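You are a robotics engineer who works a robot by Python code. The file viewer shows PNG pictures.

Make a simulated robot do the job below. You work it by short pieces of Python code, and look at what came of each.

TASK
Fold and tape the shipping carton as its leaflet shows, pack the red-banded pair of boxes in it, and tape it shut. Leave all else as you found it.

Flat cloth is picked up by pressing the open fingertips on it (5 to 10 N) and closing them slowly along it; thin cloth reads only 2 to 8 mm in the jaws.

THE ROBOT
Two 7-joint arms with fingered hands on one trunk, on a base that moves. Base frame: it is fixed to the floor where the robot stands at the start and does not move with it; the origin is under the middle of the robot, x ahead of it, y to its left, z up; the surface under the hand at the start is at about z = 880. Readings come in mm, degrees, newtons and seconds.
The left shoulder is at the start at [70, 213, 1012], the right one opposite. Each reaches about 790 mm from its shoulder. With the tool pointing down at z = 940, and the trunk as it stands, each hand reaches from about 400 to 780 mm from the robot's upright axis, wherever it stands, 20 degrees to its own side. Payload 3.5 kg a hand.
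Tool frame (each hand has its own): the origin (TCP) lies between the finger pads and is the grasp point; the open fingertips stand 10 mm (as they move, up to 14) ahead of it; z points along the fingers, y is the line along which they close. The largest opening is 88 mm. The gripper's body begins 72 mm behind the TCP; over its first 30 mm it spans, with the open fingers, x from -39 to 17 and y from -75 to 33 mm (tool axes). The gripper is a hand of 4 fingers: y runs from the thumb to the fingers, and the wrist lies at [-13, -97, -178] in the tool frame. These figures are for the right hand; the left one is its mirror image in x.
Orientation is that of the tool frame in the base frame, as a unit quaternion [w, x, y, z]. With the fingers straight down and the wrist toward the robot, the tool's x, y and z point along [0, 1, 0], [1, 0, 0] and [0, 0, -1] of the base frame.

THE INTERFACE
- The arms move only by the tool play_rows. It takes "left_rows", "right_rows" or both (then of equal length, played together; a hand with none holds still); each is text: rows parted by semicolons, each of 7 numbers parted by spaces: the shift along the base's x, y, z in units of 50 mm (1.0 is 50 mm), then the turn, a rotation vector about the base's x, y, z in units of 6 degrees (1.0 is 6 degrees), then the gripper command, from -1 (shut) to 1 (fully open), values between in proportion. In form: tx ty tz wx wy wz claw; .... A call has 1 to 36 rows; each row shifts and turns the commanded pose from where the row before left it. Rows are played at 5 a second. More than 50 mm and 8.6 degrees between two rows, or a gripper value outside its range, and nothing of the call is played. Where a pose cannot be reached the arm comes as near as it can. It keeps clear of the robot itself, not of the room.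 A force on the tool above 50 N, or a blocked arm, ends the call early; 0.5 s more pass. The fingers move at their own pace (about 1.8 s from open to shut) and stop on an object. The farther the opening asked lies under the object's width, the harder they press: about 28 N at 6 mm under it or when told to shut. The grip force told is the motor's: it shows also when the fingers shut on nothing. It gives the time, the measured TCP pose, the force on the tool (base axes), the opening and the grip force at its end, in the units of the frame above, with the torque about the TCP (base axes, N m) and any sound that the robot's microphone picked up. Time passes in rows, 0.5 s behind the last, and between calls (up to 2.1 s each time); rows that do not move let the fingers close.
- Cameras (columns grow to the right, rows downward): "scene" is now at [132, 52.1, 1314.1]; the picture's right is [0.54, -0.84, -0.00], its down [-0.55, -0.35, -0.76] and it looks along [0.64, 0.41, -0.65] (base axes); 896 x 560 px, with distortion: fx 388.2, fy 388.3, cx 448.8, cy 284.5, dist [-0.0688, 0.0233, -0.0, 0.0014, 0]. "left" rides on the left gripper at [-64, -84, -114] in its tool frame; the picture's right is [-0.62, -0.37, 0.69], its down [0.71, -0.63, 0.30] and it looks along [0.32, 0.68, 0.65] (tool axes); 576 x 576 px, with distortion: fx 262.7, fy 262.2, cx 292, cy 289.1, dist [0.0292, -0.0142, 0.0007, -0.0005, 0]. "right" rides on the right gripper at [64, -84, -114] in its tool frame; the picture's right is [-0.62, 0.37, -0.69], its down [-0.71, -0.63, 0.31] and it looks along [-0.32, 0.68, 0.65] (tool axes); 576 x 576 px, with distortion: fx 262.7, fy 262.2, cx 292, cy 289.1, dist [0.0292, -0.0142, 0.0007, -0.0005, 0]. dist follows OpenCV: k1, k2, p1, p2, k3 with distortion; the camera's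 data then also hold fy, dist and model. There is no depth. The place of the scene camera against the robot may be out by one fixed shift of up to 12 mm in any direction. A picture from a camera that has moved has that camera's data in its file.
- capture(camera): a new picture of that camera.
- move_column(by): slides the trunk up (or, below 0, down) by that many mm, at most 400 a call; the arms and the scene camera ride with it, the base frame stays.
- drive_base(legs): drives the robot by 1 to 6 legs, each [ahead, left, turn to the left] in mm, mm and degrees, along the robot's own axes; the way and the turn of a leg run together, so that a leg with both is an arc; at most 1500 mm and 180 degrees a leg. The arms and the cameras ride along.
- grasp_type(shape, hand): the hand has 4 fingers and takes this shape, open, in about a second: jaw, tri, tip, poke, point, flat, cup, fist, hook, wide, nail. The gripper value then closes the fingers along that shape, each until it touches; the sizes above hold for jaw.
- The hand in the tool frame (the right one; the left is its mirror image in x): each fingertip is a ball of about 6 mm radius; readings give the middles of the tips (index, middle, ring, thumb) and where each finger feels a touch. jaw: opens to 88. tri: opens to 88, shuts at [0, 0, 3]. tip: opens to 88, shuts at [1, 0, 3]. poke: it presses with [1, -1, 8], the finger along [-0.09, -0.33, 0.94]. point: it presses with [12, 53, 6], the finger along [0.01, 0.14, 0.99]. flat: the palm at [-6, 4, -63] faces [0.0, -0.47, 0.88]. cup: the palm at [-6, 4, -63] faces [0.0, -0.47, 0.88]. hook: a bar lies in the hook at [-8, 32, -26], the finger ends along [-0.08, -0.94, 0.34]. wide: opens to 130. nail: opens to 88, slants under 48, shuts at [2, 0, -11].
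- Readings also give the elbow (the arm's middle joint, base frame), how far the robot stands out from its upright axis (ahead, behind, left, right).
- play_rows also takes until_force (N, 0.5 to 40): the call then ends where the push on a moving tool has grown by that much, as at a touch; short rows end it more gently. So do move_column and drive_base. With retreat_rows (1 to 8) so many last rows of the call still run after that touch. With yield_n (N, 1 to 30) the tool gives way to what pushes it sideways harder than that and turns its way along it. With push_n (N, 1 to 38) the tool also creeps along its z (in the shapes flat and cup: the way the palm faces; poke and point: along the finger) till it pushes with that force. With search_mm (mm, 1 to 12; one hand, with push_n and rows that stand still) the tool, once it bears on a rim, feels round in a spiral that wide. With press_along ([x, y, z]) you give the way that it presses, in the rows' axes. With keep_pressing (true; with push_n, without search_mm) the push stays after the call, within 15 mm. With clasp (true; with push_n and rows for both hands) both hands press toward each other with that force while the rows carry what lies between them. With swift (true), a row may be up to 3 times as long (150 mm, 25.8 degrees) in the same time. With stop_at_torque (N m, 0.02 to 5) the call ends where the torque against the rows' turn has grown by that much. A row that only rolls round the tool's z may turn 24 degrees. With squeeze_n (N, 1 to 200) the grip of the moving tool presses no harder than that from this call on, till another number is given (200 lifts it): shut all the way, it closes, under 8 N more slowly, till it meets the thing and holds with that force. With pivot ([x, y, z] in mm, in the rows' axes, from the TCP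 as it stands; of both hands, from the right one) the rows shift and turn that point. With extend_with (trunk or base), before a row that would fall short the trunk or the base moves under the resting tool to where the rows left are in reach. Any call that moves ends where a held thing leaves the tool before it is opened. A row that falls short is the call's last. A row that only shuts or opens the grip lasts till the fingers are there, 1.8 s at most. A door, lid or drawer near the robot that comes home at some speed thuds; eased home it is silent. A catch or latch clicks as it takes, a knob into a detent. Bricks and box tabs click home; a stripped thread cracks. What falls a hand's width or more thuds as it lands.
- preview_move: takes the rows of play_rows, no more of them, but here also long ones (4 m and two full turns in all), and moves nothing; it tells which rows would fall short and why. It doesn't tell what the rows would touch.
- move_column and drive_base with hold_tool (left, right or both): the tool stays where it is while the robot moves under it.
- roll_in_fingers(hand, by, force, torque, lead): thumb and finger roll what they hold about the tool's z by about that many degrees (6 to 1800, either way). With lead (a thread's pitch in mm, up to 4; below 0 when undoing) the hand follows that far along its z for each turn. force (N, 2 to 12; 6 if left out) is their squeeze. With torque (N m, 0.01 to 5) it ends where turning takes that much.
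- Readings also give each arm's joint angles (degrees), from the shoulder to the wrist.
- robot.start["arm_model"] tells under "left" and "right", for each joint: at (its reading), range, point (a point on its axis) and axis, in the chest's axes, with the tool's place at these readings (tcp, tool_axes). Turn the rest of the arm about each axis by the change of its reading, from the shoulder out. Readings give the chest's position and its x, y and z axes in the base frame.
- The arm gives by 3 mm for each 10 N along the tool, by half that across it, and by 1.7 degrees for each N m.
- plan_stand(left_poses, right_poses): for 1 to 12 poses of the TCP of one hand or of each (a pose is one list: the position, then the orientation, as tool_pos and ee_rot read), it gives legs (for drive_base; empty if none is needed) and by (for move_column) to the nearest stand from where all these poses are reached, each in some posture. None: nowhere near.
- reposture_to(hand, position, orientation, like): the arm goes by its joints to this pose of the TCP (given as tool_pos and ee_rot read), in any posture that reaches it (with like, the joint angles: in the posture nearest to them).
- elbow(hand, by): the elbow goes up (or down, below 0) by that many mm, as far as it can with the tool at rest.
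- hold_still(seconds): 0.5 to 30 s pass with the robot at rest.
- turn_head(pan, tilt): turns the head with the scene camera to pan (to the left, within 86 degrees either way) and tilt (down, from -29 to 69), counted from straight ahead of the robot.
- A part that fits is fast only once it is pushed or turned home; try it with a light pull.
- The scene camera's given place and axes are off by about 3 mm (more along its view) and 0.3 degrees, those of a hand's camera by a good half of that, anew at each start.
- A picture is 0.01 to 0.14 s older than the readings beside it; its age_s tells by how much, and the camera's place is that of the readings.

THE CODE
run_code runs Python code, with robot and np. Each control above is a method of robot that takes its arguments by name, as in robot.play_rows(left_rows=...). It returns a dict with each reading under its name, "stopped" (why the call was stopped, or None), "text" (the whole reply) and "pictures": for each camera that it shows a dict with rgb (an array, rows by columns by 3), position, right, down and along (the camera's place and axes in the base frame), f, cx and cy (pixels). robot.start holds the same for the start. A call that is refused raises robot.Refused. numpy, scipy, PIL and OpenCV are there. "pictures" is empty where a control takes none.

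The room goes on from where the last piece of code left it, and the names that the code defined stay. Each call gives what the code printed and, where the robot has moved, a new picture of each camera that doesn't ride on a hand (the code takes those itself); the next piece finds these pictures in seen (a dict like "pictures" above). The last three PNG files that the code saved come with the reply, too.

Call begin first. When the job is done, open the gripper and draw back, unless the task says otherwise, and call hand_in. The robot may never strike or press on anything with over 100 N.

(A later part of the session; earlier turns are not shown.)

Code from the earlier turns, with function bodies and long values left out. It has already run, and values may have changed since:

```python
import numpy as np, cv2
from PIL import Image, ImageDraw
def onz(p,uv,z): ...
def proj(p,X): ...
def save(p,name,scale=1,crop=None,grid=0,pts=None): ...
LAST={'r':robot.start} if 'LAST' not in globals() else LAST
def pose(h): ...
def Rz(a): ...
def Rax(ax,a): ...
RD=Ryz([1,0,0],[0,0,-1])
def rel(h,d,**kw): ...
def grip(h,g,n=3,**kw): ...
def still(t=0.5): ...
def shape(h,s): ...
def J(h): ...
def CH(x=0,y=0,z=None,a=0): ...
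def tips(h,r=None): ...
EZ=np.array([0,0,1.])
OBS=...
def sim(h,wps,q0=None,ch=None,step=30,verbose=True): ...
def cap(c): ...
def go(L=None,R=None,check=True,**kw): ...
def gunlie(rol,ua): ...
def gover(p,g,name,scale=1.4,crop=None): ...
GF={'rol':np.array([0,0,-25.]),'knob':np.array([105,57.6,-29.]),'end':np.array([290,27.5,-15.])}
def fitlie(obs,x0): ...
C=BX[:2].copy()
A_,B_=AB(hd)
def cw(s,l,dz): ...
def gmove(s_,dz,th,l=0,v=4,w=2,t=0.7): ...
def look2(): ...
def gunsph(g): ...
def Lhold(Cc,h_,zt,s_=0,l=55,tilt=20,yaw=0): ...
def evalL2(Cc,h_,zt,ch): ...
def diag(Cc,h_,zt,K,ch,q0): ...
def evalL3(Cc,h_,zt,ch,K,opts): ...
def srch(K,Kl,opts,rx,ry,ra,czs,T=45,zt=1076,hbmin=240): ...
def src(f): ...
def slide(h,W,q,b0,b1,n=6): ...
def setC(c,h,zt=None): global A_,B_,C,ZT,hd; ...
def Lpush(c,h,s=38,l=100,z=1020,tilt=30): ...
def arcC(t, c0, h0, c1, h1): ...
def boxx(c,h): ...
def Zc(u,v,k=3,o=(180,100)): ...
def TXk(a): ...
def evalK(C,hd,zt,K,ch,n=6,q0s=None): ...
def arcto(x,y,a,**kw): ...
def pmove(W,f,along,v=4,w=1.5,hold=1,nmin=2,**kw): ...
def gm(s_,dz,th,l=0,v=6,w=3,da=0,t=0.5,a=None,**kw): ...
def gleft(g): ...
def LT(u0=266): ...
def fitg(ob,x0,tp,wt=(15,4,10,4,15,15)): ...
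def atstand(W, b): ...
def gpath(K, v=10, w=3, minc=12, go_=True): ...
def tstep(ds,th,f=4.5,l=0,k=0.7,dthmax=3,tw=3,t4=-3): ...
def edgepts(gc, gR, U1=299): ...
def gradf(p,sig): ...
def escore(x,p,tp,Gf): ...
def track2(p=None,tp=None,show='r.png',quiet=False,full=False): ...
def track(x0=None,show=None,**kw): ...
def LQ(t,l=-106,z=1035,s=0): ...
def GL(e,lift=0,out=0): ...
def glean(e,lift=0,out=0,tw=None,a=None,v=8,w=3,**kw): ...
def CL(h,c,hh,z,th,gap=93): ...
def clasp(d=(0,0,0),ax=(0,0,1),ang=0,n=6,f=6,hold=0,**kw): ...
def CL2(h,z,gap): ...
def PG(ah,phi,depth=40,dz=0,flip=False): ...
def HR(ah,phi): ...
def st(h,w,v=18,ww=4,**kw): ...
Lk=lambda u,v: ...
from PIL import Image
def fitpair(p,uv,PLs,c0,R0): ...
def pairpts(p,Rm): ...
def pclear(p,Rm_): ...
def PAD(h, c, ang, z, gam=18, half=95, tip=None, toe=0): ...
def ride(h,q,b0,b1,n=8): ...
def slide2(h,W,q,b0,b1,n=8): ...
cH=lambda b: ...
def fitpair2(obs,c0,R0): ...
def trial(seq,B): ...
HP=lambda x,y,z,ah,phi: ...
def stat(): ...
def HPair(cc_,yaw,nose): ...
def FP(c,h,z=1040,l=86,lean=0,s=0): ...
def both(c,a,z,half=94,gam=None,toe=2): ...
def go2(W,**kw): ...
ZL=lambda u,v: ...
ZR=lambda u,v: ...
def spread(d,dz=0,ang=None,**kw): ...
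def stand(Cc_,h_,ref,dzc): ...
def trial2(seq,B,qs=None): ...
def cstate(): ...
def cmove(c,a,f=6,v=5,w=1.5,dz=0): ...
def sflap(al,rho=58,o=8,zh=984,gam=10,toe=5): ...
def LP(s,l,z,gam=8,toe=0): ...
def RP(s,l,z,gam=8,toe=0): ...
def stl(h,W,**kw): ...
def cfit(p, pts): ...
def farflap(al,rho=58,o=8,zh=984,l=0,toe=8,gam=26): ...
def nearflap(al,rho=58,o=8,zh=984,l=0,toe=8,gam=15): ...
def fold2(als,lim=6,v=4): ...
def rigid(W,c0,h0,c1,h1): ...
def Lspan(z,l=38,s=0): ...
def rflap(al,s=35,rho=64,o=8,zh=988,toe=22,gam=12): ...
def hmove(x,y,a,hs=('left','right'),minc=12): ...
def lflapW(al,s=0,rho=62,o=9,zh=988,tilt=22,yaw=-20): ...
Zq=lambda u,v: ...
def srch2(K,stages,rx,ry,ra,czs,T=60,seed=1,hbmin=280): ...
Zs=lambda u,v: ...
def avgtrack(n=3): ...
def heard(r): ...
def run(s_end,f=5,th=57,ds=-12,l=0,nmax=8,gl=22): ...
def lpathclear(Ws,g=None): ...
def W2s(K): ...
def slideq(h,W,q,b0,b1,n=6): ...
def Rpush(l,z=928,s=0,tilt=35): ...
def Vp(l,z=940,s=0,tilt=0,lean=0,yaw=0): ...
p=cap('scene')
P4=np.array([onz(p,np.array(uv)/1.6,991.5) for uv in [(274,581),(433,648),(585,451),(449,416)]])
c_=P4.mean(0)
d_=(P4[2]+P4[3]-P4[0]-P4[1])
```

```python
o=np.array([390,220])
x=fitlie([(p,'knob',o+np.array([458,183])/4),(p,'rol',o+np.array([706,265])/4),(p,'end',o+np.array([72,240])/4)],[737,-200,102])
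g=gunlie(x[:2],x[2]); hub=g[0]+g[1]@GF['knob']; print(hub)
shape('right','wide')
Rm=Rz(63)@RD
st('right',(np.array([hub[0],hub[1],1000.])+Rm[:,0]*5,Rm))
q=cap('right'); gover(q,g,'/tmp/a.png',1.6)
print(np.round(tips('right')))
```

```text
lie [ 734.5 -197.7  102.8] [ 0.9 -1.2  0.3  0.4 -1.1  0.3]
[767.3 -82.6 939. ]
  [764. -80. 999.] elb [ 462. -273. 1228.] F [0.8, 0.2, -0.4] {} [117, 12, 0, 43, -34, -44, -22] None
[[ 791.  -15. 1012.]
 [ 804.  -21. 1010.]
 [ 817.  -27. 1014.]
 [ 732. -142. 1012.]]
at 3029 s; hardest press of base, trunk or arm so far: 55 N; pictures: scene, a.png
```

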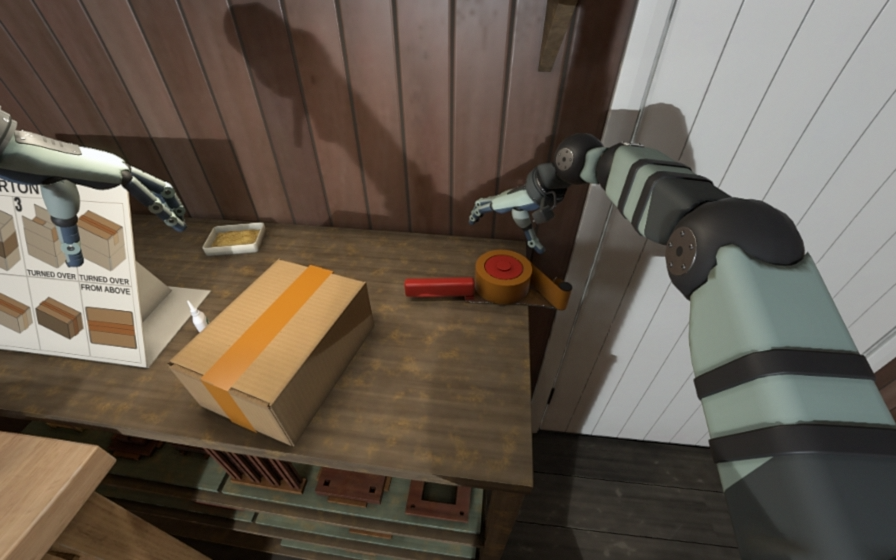

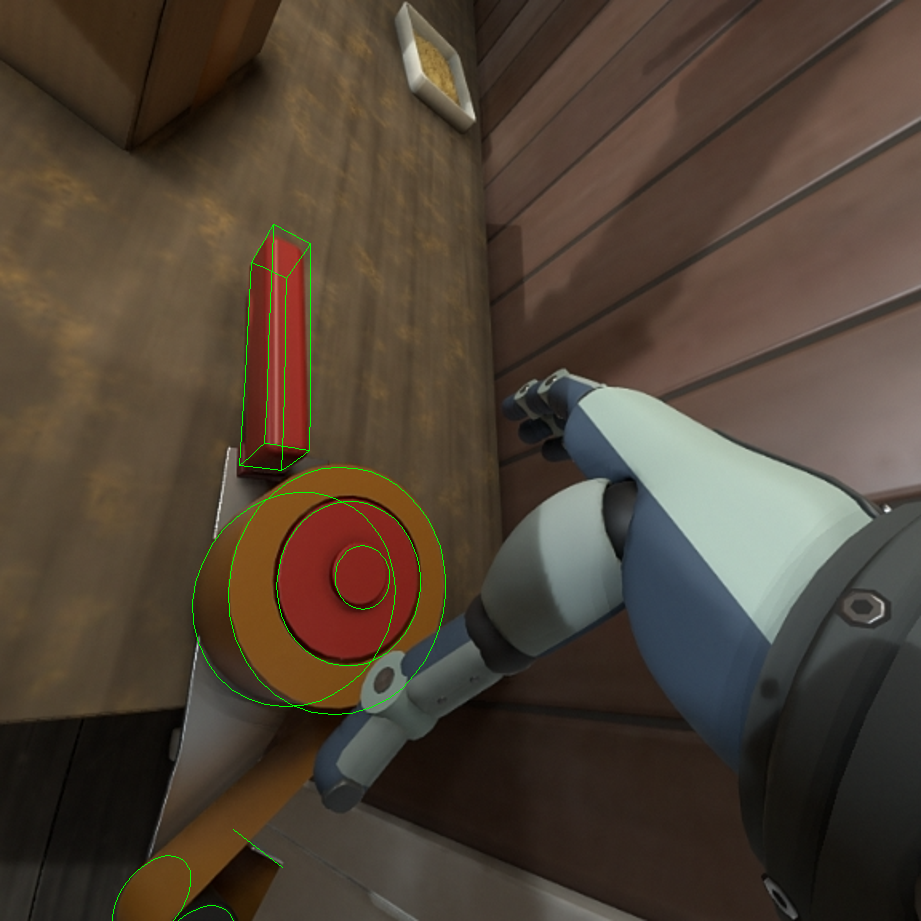

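```python
c=np.array([hub[0],hub[1],0])+Rm[:,0]*5
st('right',(c+EZ*952,Rm),until_force=4)
st('right',(c+EZ*913,Rm),v=6,until_force=4)
print(np.round(tips('right')))
grip('right',-1,8)
r=still(); print(r['right_mean force'],r['right_width'],np.round(tips('right')))
print([l for l in r['text'].split('\n') if 'touch' in l])
q=cap('right'); gover(q,g,'/tmp/a.png',1.6)
```

```text
[764. -80. 952.] elb [ 470. -267. 1211.] F [0.6, -0.3, -0.1] {} [114, 12, -2, 46, -34, -38, -24] None
  [762. -82. 914.] elb [ 476. -267. 1195.] F [-1.1, -0.8, 3.4] {} [111, 11, -3, 47, -33, -33, -26] None
[[ 790.  -18.  928.]
 [ 803.  -24.  926.]
 [ 815.  -30.  930.]
 [ 730. -145.  927.]]
   > left_mean force: [-0.03, -0.01, -0.06]
   > right_mean force: [0.37, 0.03, 3.65]
   > right_touch: [[6.4, 53.7, -17.3], [-10.2, 55.3, -2.1], [-21.8, 54.0, -17.5], [-0.8, -51.3, -18.4]]
   > hardest press of base, trunk or arm so far: 55 N
   > stops so far: 4, the hardest at 51 N
 R pos [760.8 -80.6 916.2] y [0.46, 0.89, 0.01] z [0.0, 0.01, -1.0] F [1.1, 1.1, 3.6] T [0.03, 0.0, -0.11] w 117.7 g 5.0 J [111, 11, -3, 47, -33, -33, -26]
[0.43, 1.35, 3.63] 117.7 [[ 785.  -23.  922.]
 [ 797.  -31.  918.]
 [ 809.  -39.  923.]
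 [ 728. -142.  927.]]
['right_touch: [[5.9, 54.0, -17.3], [-9.4, 54.6, -2.9], [-22.2, 54.1, -18.0], [-0.7, -51.2, -17.6]]']
at 3036 s; hardest press of base, trunk or arm so far: 55 N; pictures: scene, a.png
```

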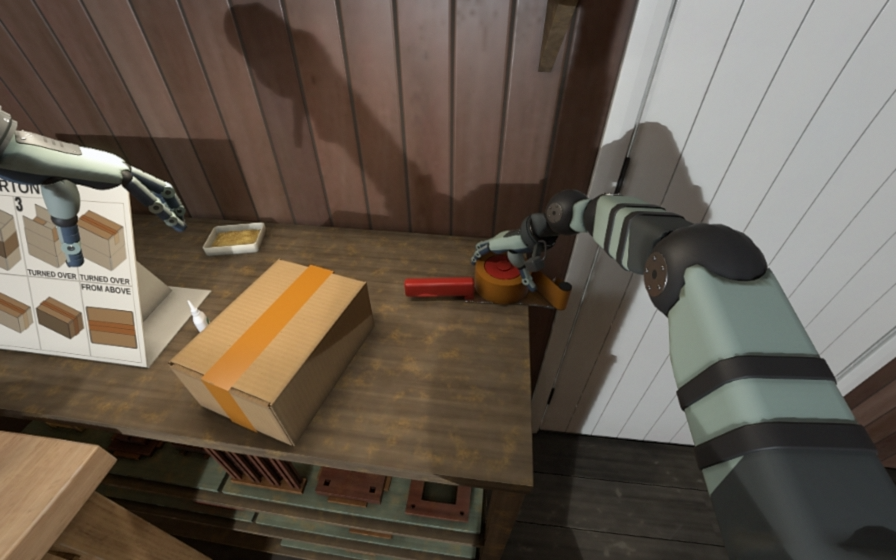

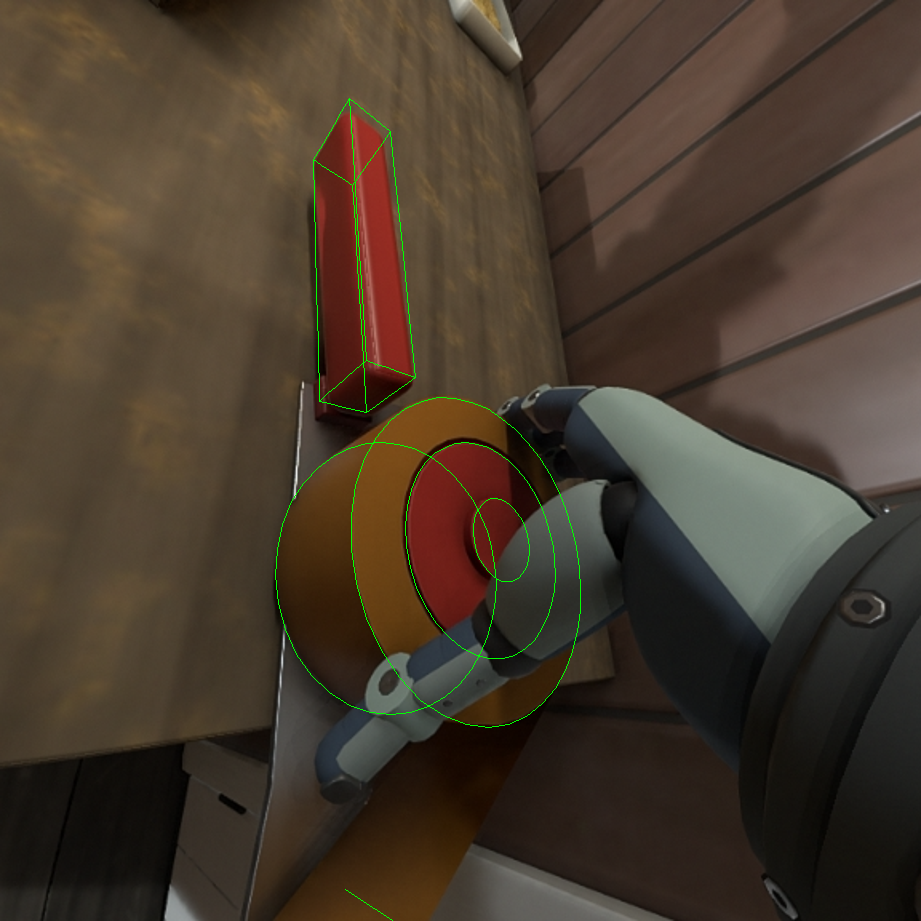

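```python
rel('right',(0,0,3),quiet=True); r=still(); print(r['right_mean force'],r['right_width'])
p0,R0=pose('right'); hub0=np.array([hub[0],hub[1],0.]); dest=np.array([634,-36,0.]); ANG=4.4-x[2]; U0=x[2]
def HW(t): return (hub0+(dest-hub0)*t+Rz(ANG*t)@(p0-hub0),Rz(ANG*t)@R0)
def Gt(t): return (hub0+(dest-hub0)*t+Rz(ANG*t)@(g[0]-hub0),Rz(ANG*t)@g[1])
sim('right',[HW(t) for t in np.linspace(0,1,7)[1:]])
go(R=[HW(1/6),HW(1/3)],v=10,w=3,quiet=True); r=still(); print(r['right_mean force'],r['right_width'],r['stopped'])
q=cap('right'); gover(q,Gt(1/3),'/tmp/a.png',1.4)
p=cap('scene'); gover(p,Gt(1/3),'/tmp/b.png',3,crop=(350,200,620,400))
```

```text
[0.62, 0.67, 2.24] 112.8
 sim right: err 0 margin 7 q [122, -16, 27, 70, 62, -27, 43] elb [ 389. -136. 1243.] {'carton': 42}
[1.94, -1.29, 5.62] 111.7 None
at 3040 s; hardest press of base, trunk or arm so far: 55 N; pictures: scene, a.png, b.png
```

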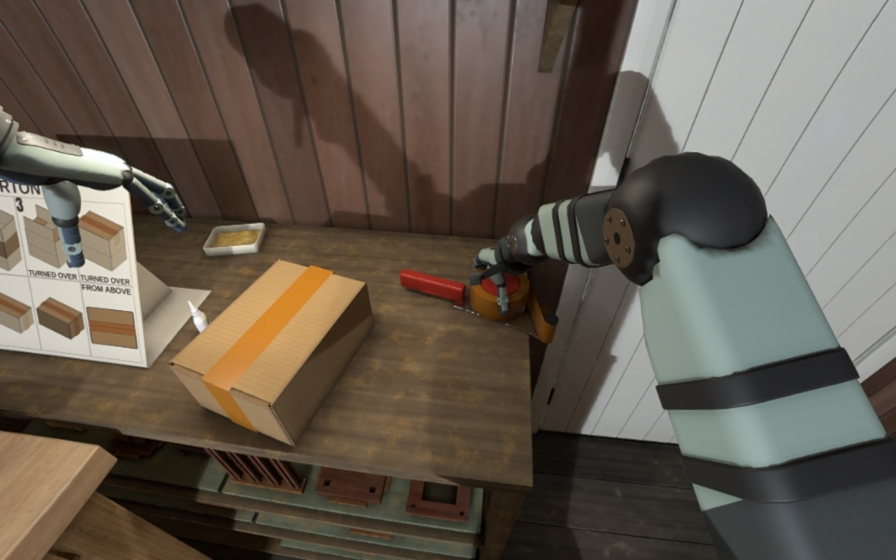

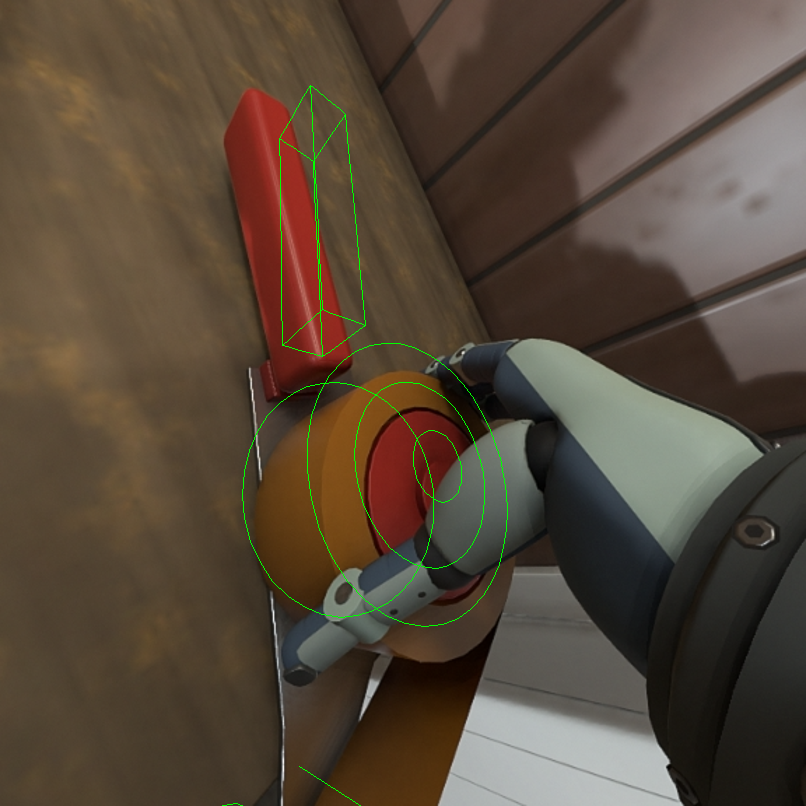

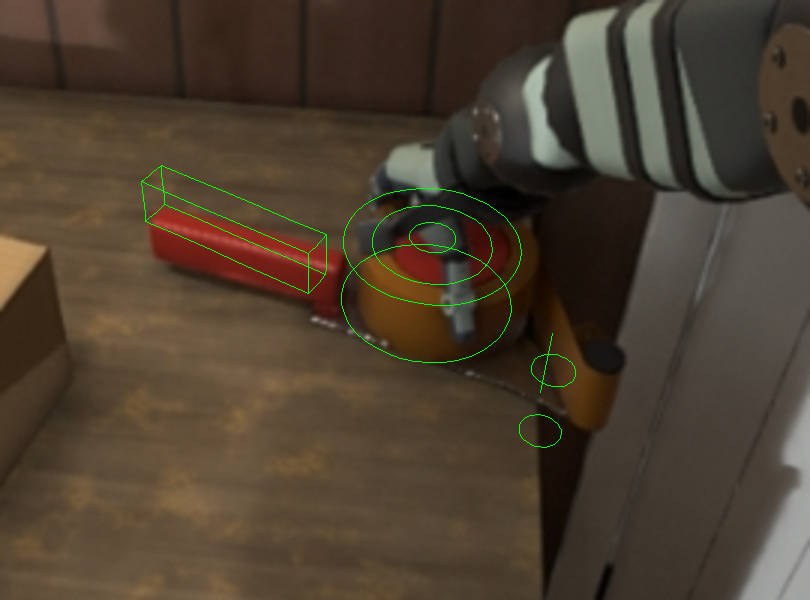

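```python
print(pose('right')[0],np.round(tips('right')))
grip('right',1,6,quiet=True); rel('right',(0,0,55),quiet=True)
q=cap('right'); gover(q,gunlie((668,-166),80),'/tmp/a.png',1.6)
p=cap('scene'); gover(p,gunlie((668,-166),80),'/tmp/b.png',4,crop=(380,220,600,370))
```

```text
[716.7 -64.  917.5] [[763. -32. 920.]
 [768. -44. 917.]
 [780. -54. 923.]
 [660. -98. 926.]]
at 3045 s; hardest press of base, trunk or arm so far: 55 N; pictures: scene, a.png, b.png
```

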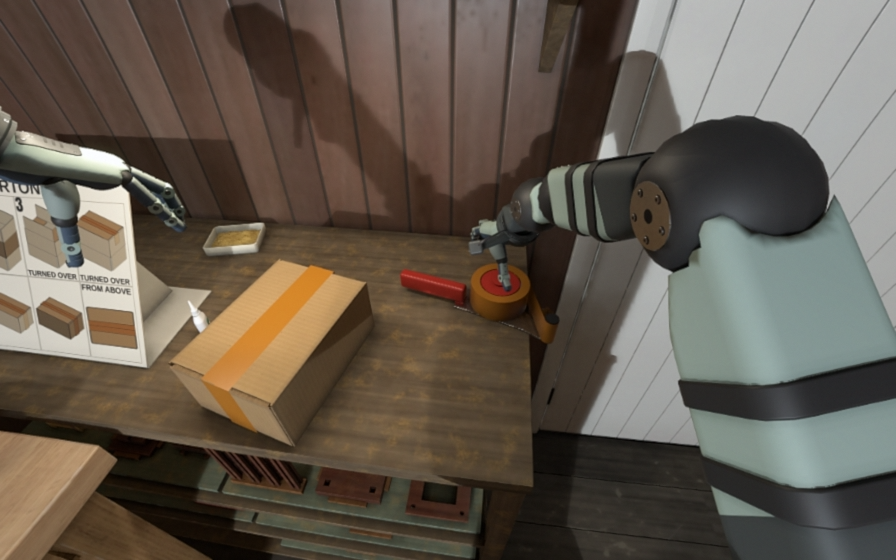

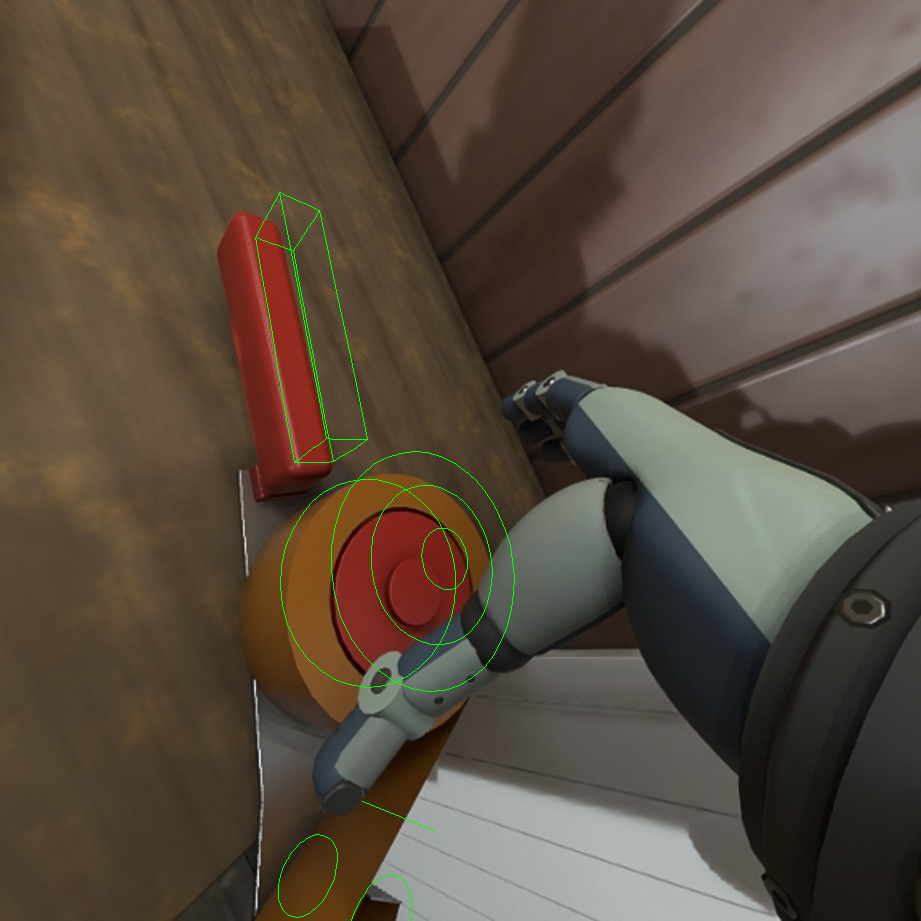

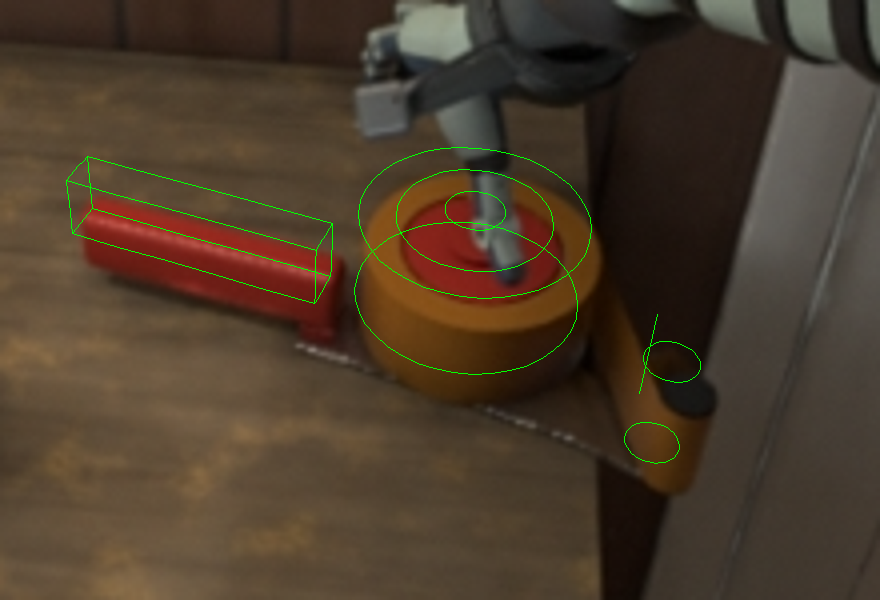

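```python
x=fitlie([(q,'knob',np.array([415,592])/1.6),(p,'rol',np.array([380,220])+np.array([688,397])/4),(q,'end',np.array([256,240])/1.6)],[660,-170,80])
g=gunlie(x[:2],x[2]); hub=g[0]+g[1]@GF['knob']; print(hub)
Rm=Rz(x[2]-36)@RD; c=np.array([hub[0],hub[1],0])+Rm[:,0]*5+Rm[:,1]*(-1)
st('right',(c+EZ*962,Rm),until_force=4)
q=cap('right'); gover(q,g,'/tmp/a.png',1.4)
st('right',(c+EZ*920,Rm),v=6,until_force=4)
r=still(); print(r['right_mean force'])
grip('right',-1,8)
r=still(); print(r['right_mean force'],r['right_width'],np.round(tips('right')))
q=cap('right'); gover(q,g,'/tmp/b.png',1.4)
```

```text
lie [ 648.  -178.4   81. ] [  2.9   5.4   2.6   0.3   2.9 -10.1]
[721.3 -83.7 939. ]
  [719. -80. 962.] elb [ 421. -242. 1292.] F [-0.2, 0.1, -0.7] {} [131, 2, -8, 78, -22, -17, -14] None
  [714. -81. 920.] elb [ 430. -235. 1273.] F [0.2, 1.4, -0.8] {} [127, 2, -8, 79, -22, -12, -16] None
[-0.03, -0.27, -0.15]
   > left_mean force: [-0.05, 0.08, -0.06]
   > right_mean force: [0.23, 0.16, 0.69]
   > right_touch: [[3.9, 57.4, -14.0], [-9.4, 57.3, -3.8], [-23.6, 56.6, -10.5], [-1.0, -47.9, -14.6]]
   > hardest press of base, trunk or arm so far: 55 N
   > stops so far: 4, the hardest at 51 N
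 R pos [716.4 -81.1 920.1] y [0.7, 0.71, 0.0] z [0.0, 0.0, -1.0] F [0.5, 1.3, 1.7] T [0.11, -0.14, 0.09] w 111.8 g 21.4 J [127, 2, -8, 79, -22, -12, -16]
[0.5, 2.17, 1.22] 111.2 [[ 756.  -35.  927.]
 [ 766.  -45.  925.]
 [ 777.  -55.  926.]
 [ 679. -118.  920.]]
at 3054 s; hardest press of base, trunk or arm so far: 55 N; pictures: scene, a.png, b.png
```

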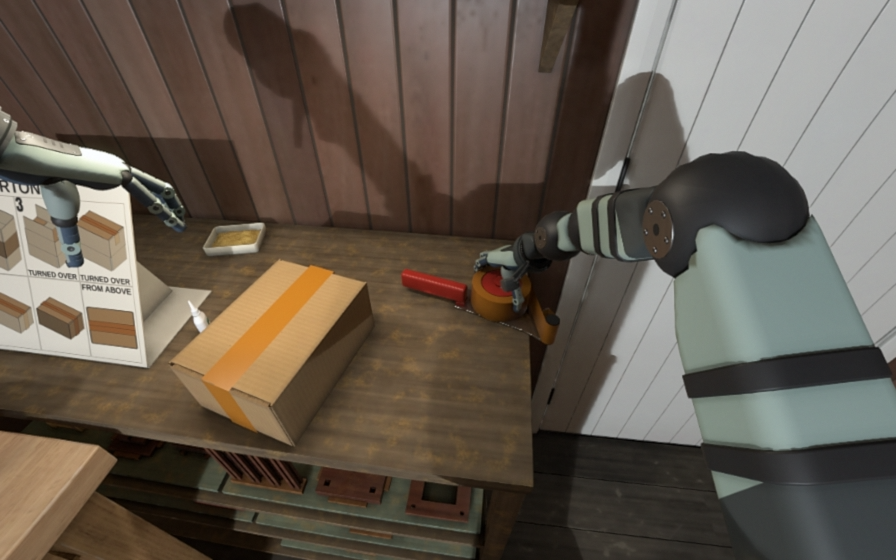

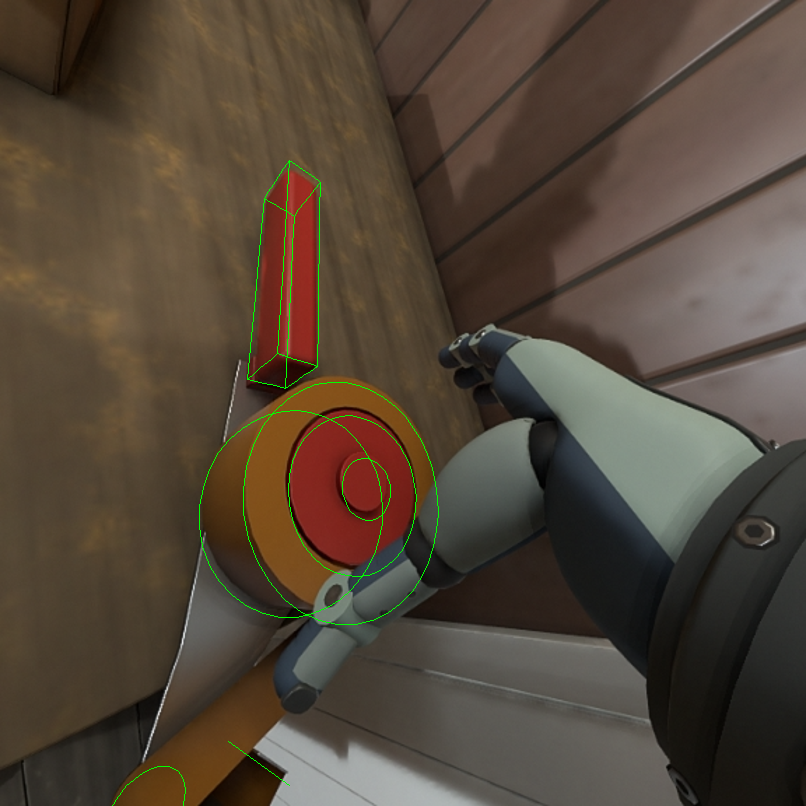

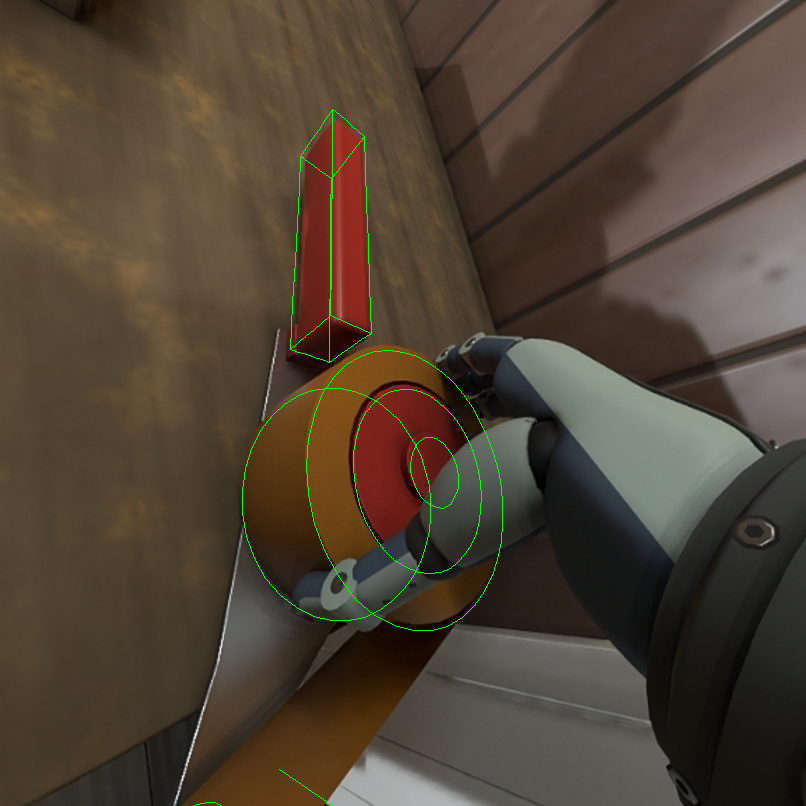

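```python
rel('right',(0,0,2),quiet=True); r=still(); print(r['right_mean force'],r['right_width'])
p0,R0=pose('right'); hub0=np.array([hub[0],hub[1],0.]); dest=np.array([634,-36,0.]); ANG=4.4-x[2]
sim('right',[HW(t) for t in np.linspace(0,1,7)[1:]])
go(R=[HW(1/6),HW(1/3),HW(1/2)],v=10,w=3,quiet=True); r=still(); print(r['right_mean force'],r['right_width'],r['stopped'])
q=cap('right'); gover(q,Gt(1/2),'/tmp/a.png',1.4)
p=cap('scene'); gover(p,Gt(1/2),'/tmp/b.png',3,crop=(350,200,620,400))
```

```text
[0.26, 0.25, -1.83] 111.1
 sim right: err 0 margin 7 q [124, -16, 26, 74, 57, -26, 43] elb [ 385. -139. 1254.] {'carton': 44}
[-0.42, 0.43, 0.35] 111.2 None
at 3059 s; hardest press of base, trunk or arm so far: 55 N; pictures: scene, a.png, b.png
```

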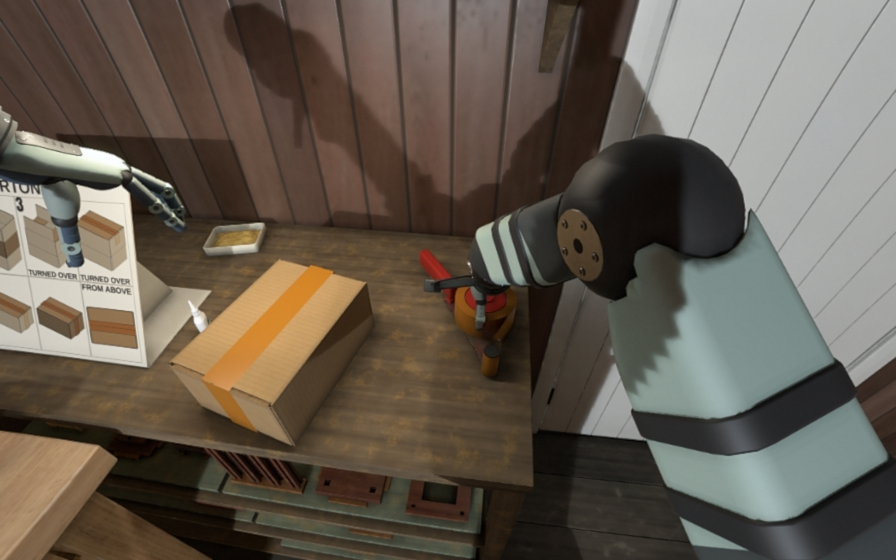

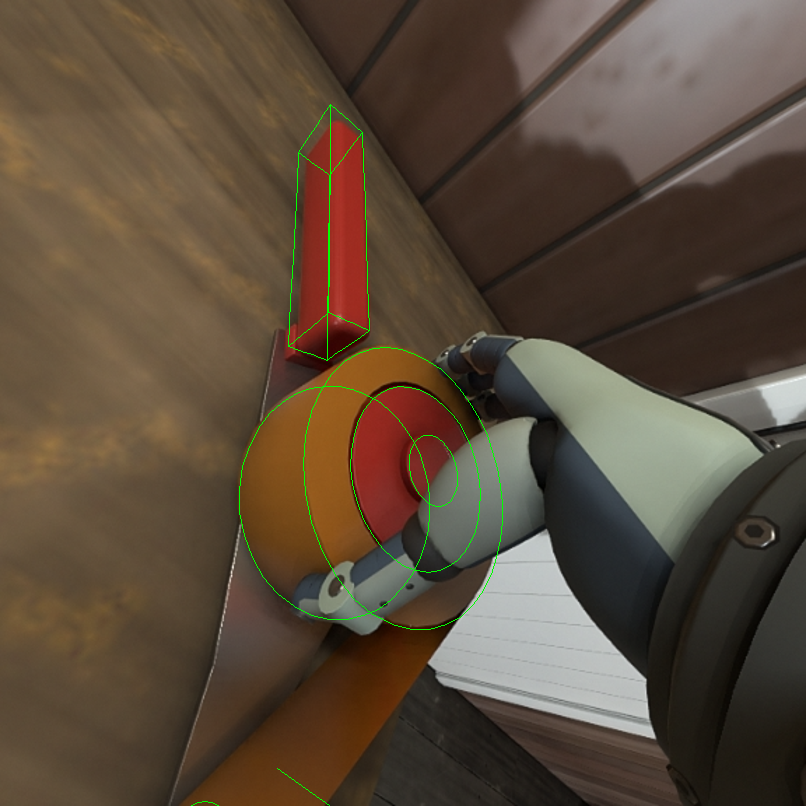

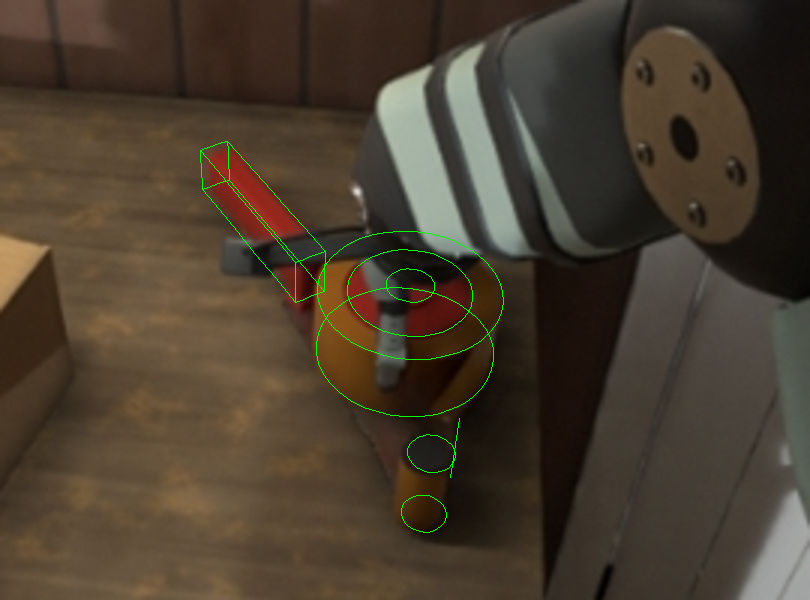

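```python
go(R=[HW(2/3),HW(5/6),HW(1)],v=10,w=3,quiet=True); r=still(); print(r['right_mean force'],r['right_width'],r['stopped'],J('right'),pose('right')[0],HW(1)[0])
q=cap('right'); gover(q,gunlie((525,13),4.4),'/tmp/a.png',1.4)
p=cap('scene'); gover(p,gunlie((525,13),4.4),'/tmp/b.png',3,crop=(350,200,620,400))
```

```text
[1.4, 0.25, 2.06] 111.3 None [125.6 -17.1  22.8  75.9  53.1 -26.9  46. ] [635.8 -30.8 919.6] [635.  -29.7 920.1]
at 3063 s; hardest press of base, trunk or arm so far: 55 N; pictures: scene, a.png, b.png
```

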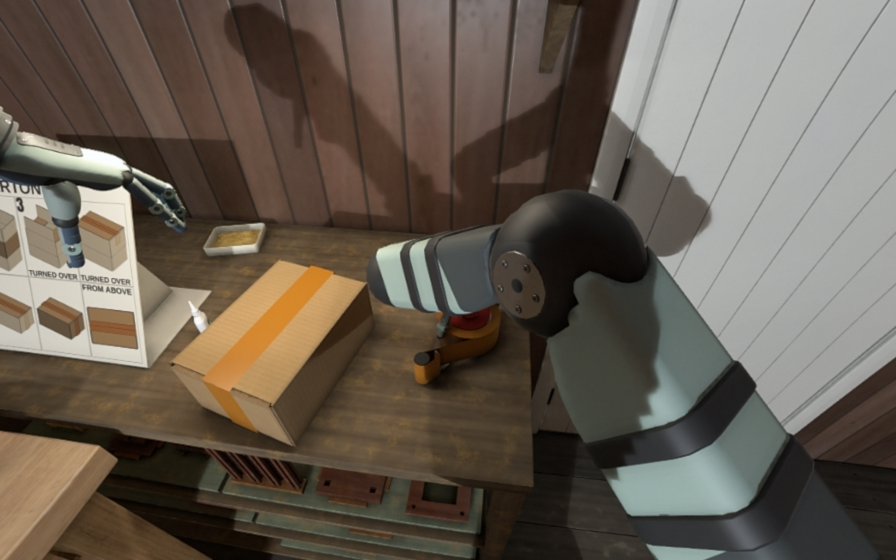

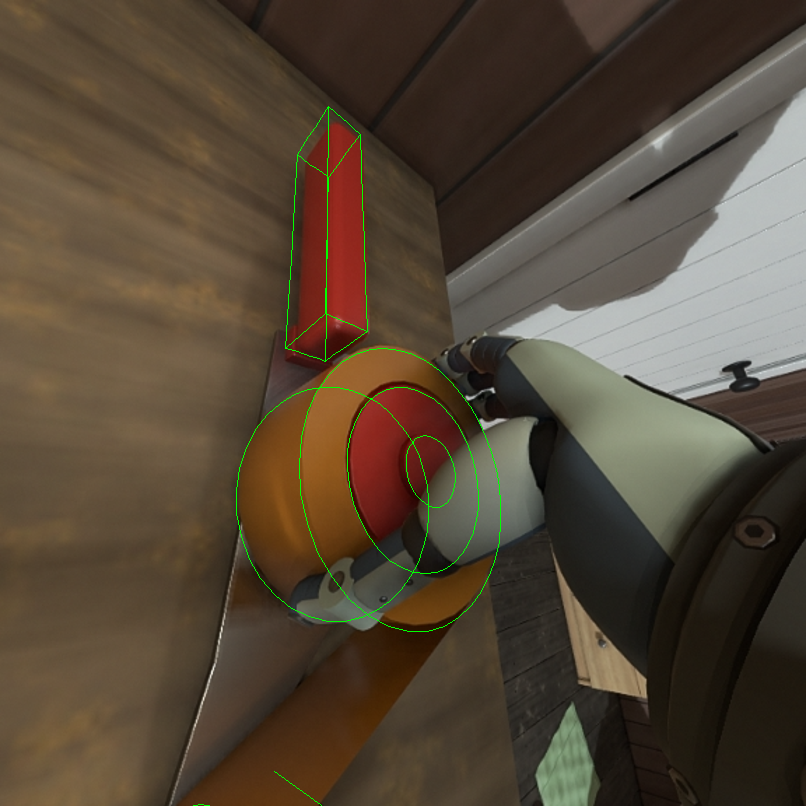

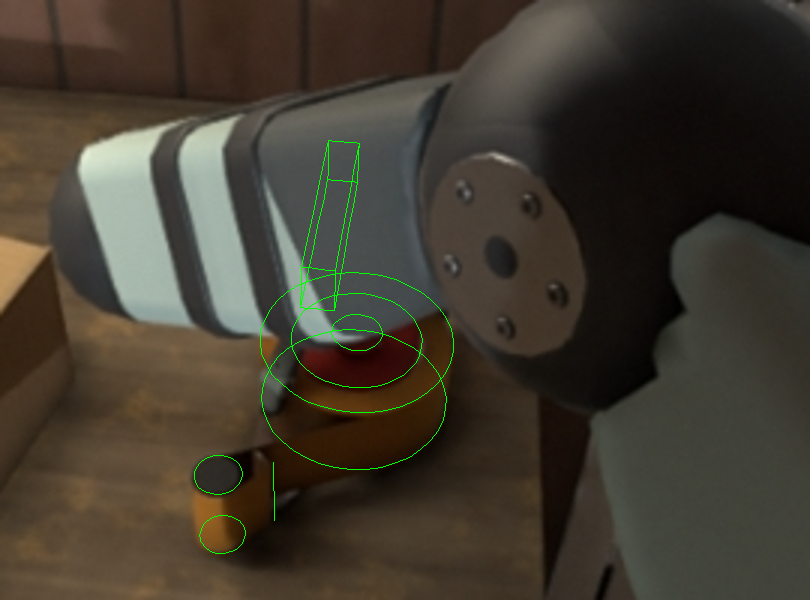

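```python
grip('right',1,7,quiet=True); r=still(); print(r['right_mean force'],r['right_width'])
pp,RR=pose('right')
st('right',(pp+EZ*70+np.array([0,-5,0]),RR),v=10,until_force=5)
st('right',(np.array([720,-20,1030.]),Rz(20)@RD))
# candidates for looking at the far wall
Xf=cw(118,0,0)*[1,1,0]+EZ*945
def camview(W):
    pos=W[0]+W[1]@np.array([64,-84,-114.]); al=W[1]@np.array([-0.32,0.68,0.65]); d=Xf-pos
    return np.round(pos),round(np.degrees(np.arccos(al@d/np.linalg.norm(d)))),round(np.degrees(np.arccos(-(d@A_)/np.linalg.norm(d)))),round(np.linalg.norm(d))
for P_,yaw,tl in [((780,60,980),90,0),((790,60,990),110,0),((780,100,990),100,10),((760,120,980),120,0),((780,140,990),110,20),((790,40,1000),100,20)]:
    W=(np.array(P_,float),Rz(yaw)@Rax(np.array([0,1,0.]),-tl)@RD); print(P_,yaw,tl,camview(W),end=' '); sim('right',[W])
```

```text
[-0.27, -0.2, 0.08] 129.6
  [636. -34. 991.] elb [ 358. -146. 1299.] F [0.8, 0.4, -0.4] {} [134, -16, 23, 76, 54, -34, 41] None
  [ 721.  -19. 1031.] elb [ 402. -220. 1304.] F [0.8, -0.3, -0.2] {} [134, -1, 18, 68, 21, -27, -5] None
(780, 60, 980) 90 0 (array([ 716.,  -24., 1094.]), 40, 65, 294)  sim right: err 70 margin 4 q [96, -1, 36, 6, 0, -73, -67] elb [ 458. -184. 1126.] {}
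(790, 60, 990) 110 0 (array([ 759.,  -41., 1104.]), 31, 59, 328)  sim right: err 106 margin 17 q [103, 6, 41, 24, 0, -75, -82] elb [ 468. -217. 1165.] {}
(780, 100, 990) 100 10 (array([ 735.,  -12., 1088.]), 35, 60, 288)  sim right: err 88 margin 24 q [101, 7, 48, 26, 0, -63, -77] elb [ 470. -218. 1159.] {}
(760, 120, 980) 120 0 (array([ 747.,   15., 1094.]), 25, 57, 277)  sim right: err 121 margin 23 q [103, 1, 43, 25, 0, -75, -86] elb [ 457. -192. 1167.] {}
(780, 140, 990) 110 20 (array([ 760.,    7., 1068.]), 33, 53, 276)  sim right: err 118 margin 24 q [97, 8, 60, 27, 0, -66, -85] elb [ 472. -220. 1143.] {}
(790, 40, 1000) 100 20 (array([ 747.,  -87., 1078.]), 32, 62, 350)  sim right: err 72 margin 23 q [97, 15, 58, 25, 0, -69, -84] elb [ 482. -254. 1141.] {}
at 3073 s; hardest press of base, trunk or arm so far: 55 N; pictures: scene
```

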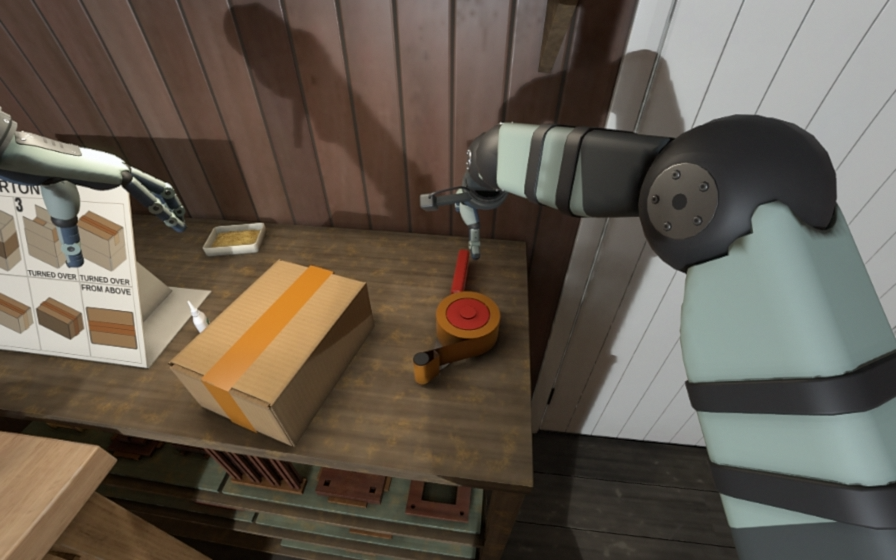

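```python
res=[]
for X_ in (760,800):
  for Y_ in (20,70,120):
    for yaw in (50,65,80):
      for tl in (0,25,45):
        W=(np.array([X_,Y_,1000.]),Rz(yaw)@Rax(np.array([0,1,0.]),-tl)@RD)
        cv_=camview(W)
        if cv_[1]>46 or cv_[2]>66: continue
        q_,me,mm,mc=sim('right',[W],verbose=False)
        if me<3 and mm>5: res.append((cv_[2],X_,Y_,yaw,tl,cv_,round(mm),{k:round(v) for k,v in mc.items() if v<50}))
for r_ in sorted(res,key=lambda t:t[0])[:10]: print(r_)
print(len(res))
```

```text
0
at 3073 s; hardest press of base, trunk or arm so far: 55 N; pictures: none, as the robot has not moved
```

```python
rng=np.random.default_rng(0); res=[]
import time; t0=time.time()
while time.time()-t0<40:
    P_=np.array([rng.uniform(660,820),rng.uniform(-100,120),rng.uniform(985,1100)])
    Rr=Rz(rng.uniform(50,130))@Rax(np.array([0,1,0.]),-rng.uniform(0,70))@Rax(np.array([1,0,0.]),rng.uniform(-40,40))@RD
    W=(P_,Rr); cv_=camview(W)
    if cv_[1]>40 or cv_[2]>68: continue
    q_,me,mm,mc=sim('right',[W],verbose=False)
    if me<3 and mm>6 and min(mc.values())>30: res.append((cv_[2],W,cv_,round(mm),np.round(q_),{k:round(v) for k,v in mc.items() if v<50}))
res.sort(key=lambda t:t[0])
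for r_ in res[:8]: print(r_[0],np.round(r_[1][0]),np.round(r_[1][1][:,2],2),r_[2:])
print(len(res))
```

```text
0
at 3073 s; hardest press of base, trunk or arm so far: 55 N; pictures: none, as the robot has not moved
```

```python
for B in [(120,-260,40),(160,-330,50)]:
    print(B,'dist to table corner',round(np.hypot(B[0]-399,B[1]+165)))
    B1=hmove(*B,hs=('right',))
    ch=CH(B1[0],B1[1],B1[3],B1[2]); Bn=tuple(LAST['r']['robot x, y, heading'])+(LAST['r']['chest position'][2],)
    q1=slide2('right',pose('right'),J('right'),Bn,B1)
    for P_,yaw,tl in [((780,60,990),90,0),((790,60,990),110,0),((780,100,990),110,10),((780,120,990),120,0),((780,140,1000),120,20)]:
        W=(np.array(P_,float),Rz(yaw)@Rax(np.array([0,1,0.]),-tl)@RD); print(P_,yaw,tl,camview(W),end=' '); sim('right',[W],q0=q1,ch=ch)
```

```text
(120, -260, 40) dist to table corner 295
 ride left {}
 slide err 0 m 23 [141, 7, 23, 85, 38, -18, 2] [ 483. -268. 1333.] {'shelf': 33}
 slide err 0 m 23 [141, 7, 23, 85, 38, -18, 2] [ 483. -268. 1333.] {'shelf': 33}
(780, 60, 990) 90 0 (array([ 716.,  -24., 1104.]), 40, 65, 299)  sim right: err 3 margin 14 q [101, 8, 30, 16, 0, -65, -58] elb [ 553. -215. 1154.] {'shelf': 28}
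(790, 60, 990) 110 0 (array([ 759.,  -41., 1104.]), 31, 59, 328)  sim right: err 42 margin 13 q [104, 13, 35, 24, 0, -72, -76] elb [ 564. -235. 1166.] {'shelf': 27}
(780, 100, 990) 110 10 (array([ 755.,  -18., 1088.]), 30, 57, 302)  sim right: err 50 margin 4 q [94, 7, 47, 6, 0, -76, -78] elb [ 548. -204. 1122.] {'shelf': 27}
(780, 120, 990) 120 0 (array([ 767.,   15., 1104.]), 28, 54, 292)  sim right: err 82 margin 17 q [103, 9, 38, 24, 0, -73, -80] elb [ 552. -215. 1165.] {'shelf': 29}
(780, 140, 1000) 120 20 (array([ 784.,    6., 1078.]), 28, 50, 294)  sim right: err 87 margin 2 q [91, 7, 59, 4, 0, -81, -85] elb [ 542. -197. 1113.] {'shelf': 26}
(160, -330, 50) dist to table corner 290
 ride left {}
 slide err 0 m 23 [143, 8, 22, 88, 44, -18, 9] [ 518. -282. 1338.] {'shelf': 5}
 slide err 0 m 23 [143, 8, 22, 88, 44, -18, 9] [ 518. -282. 1338.] {'shelf': 5}
(780, 60, 990) 90 0 (array([ 716.,  -24., 1104.]), 40, 65, 299)  sim right: err 0 margin 28 q [114, 17, 23, 41, -1, -50, -51] elb [ 601. -257. 1211.] {'shelf': 3}
(790, 60, 990) 110 0 (array([ 759.,  -41., 1104.]), 31, 59, 328)  sim right: err 19 margin 19 q [104, 17, 32, 24, 0, -69, -72] elb [ 605. -244. 1168.] {'shelf': 2}
(780, 100, 990) 110 10 (array([ 755.,  -18., 1088.]), 30, 57, 302)  sim right: err 25 margin 11 q [101, 18, 43, 24, 0, -64, -74] elb [ 606. -243. 1154.] {'shelf': 2}
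(780, 120, 990) 120 0 (array([ 767.,   15., 1104.]), 28, 54, 292)  sim right: err 64 margin 14 q [103, 13, 36, 24, 0, -71, -76] elb [ 593. -228. 1164.] {'shelf': 3}
(780, 140, 1000) 120 20 (array([ 784.,    6., 1078.]), 28, 50, 294)  sim right: err 64 margin 23 q [97, 20, 56, 25, 0, -67, -83] elb [ 611. -248. 1141.] {'shelf': 1}
at 3073 s; hardest press of base, trunk or arm so far: 55 N; pictures: none, as the robot has not moved
```

```python
res=[]; t0=time.time(); n=0
while time.time()-t0<40:
    P_=np.array([rng.uniform(680,830),rng.uniform(-140,100),rng.uniform(985,1100)])
    Rr=Rz(rng.uniform(55,130))@Rax(np.array([0,1,0.]),-rng.uniform(-10,60))@Rax(np.array([1,0,0.]),rng.uniform(-40,40))@RD
    W=(P_,Rr); cv_=camview(W)
    if cv_[1]>43 or cv_[2]>76: continue
    wr=P_+Rr@np.array([-13,-97,-178.])
    if np.linalg.norm(wr-np.array([190,-321,1130]))>600: continue
    n+=1
    q_,me,mm,mc=sim('right',[W],verbose=False)
    if me<3 and mm>6 and min(mc.values())>30: res.append((cv_[2],W,cv_,round(mm),np.round(q_),{k:round(v) for k,v in mc.items() if v<50}))
res.sort(key=lambda t:t[0])
for r_ in res[:8]: print(r_[0],np.round(r_[1][0]),np.round(r_[1][1][:,2],2),r_[2:])
print(len(res),n)
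```

```text
67 [ 819.  -26. 1026.] [ 0.6  0.2 -0.8] ((array([ 731., -143., 1078.]), 41, 67, 393), 10, array([ 100.,   10.,   40.,   12.,   -4.,  -60., -107.]), {})
67 [796. -22. 997.] [ 0.5  0.3 -0.8] ((array([ 727., -151., 1051.]), 33, 67, 391), 15, array([ 98.,  13.,  34.,  17., -23., -61., -98.]), {})
67 [ 806.   -2. 1005.] [ 0.5  0.5 -0.7] ((array([ 718., -130., 1017.]), 43, 67, 361), 16, array([ 91.,  18.,  51.,  18., -29., -50., -87.]), {})
68 [ 795.  -41. 1054.] [ 0.4  0.7 -0.7] ((array([ 729., -181., 1050.]), 38, 68, 419), 13, array([  91.,   22.,   73.,   15.,  -15.,  -69., -104.]), {})
69 [ 761.   23. 1026.] [ 0.5  0.3 -0.8] ((array([ 714., -111., 1088.]), 23, 69, 364), 14, array([ 102.,    7.,   34.,   16.,  -19.,  -67., -105.]), {})
69 [ 770.   12. 1011.] [ 0.5  0.3 -0.8] ((array([ 711., -118., 1072.]), 27, 69, 363), 17, array([102.,   9.,  29.,  19., -25., -61., -94.]), {})
69 [ 825. -128.  992.] [ 0.4  0.3 -0.9] ((array([ 736., -246., 1041.]), 41, 69, 480), 13, array([ 95.,  25.,  49.,  15., -14., -66., -97.]), {})
69 [792.  11. 987.] [ 0.5  0.3 -0.8] ((array([ 705., -113., 1024.]), 39, 69, 343), 20, array([ 97.,  14.,  30.,  22., -35., -44., -75.]), {})
324 336
at 3073 s; hardest press of base, trunk or arm so far: 55 N; pictures: none, as the robot has not moved
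```

```python
W=res[5][1]
st('right',W,until_force=6)
q=cap('right'); save(q,'/tmp/a.png',1.6)
def wallview(p,name,s0=118,sg=1,s=4):
    ll,zz_=np.meshgrid(np.arange(-100,100,1/s)*sg,np.arange(1005,870,-1/s))
    X=np.r_[C,0]+s0*A_+ll[...,None]*B_+zz_[...,None]*EZ
    uv=np.array(proj(p,X.reshape(-1,3))).reshape(ll.shape+(2,)).astype(np.float32)
    im=cv2.remap(p['rgb'],uv[...,0],uv[...,1],cv2.INTER_CUBIC).astype(float)
    im=np.clip(im*200/np.percentile(im,97),0,255).astype(np.uint8); im=Image.fromarray(im); d=ImageDraw.Draw(im)
    for z in range(880,1001,20): d.text((2,(1005-z)*s-5),str(z),fill=(0,255,255))
    im.save(name)
wallview(q,'/tmp/b.png')
```

```text
[ 771.   13. 1007.] elb [ 475. -230. 1146.] F [-0.2, -0.5, 0.1] {} [100, 8, 31, 15, -25, -64, -94] None
at 3079 s; hardest press of base, trunk or arm so far: 55 N; pictures: scene, a.png, b.png
```

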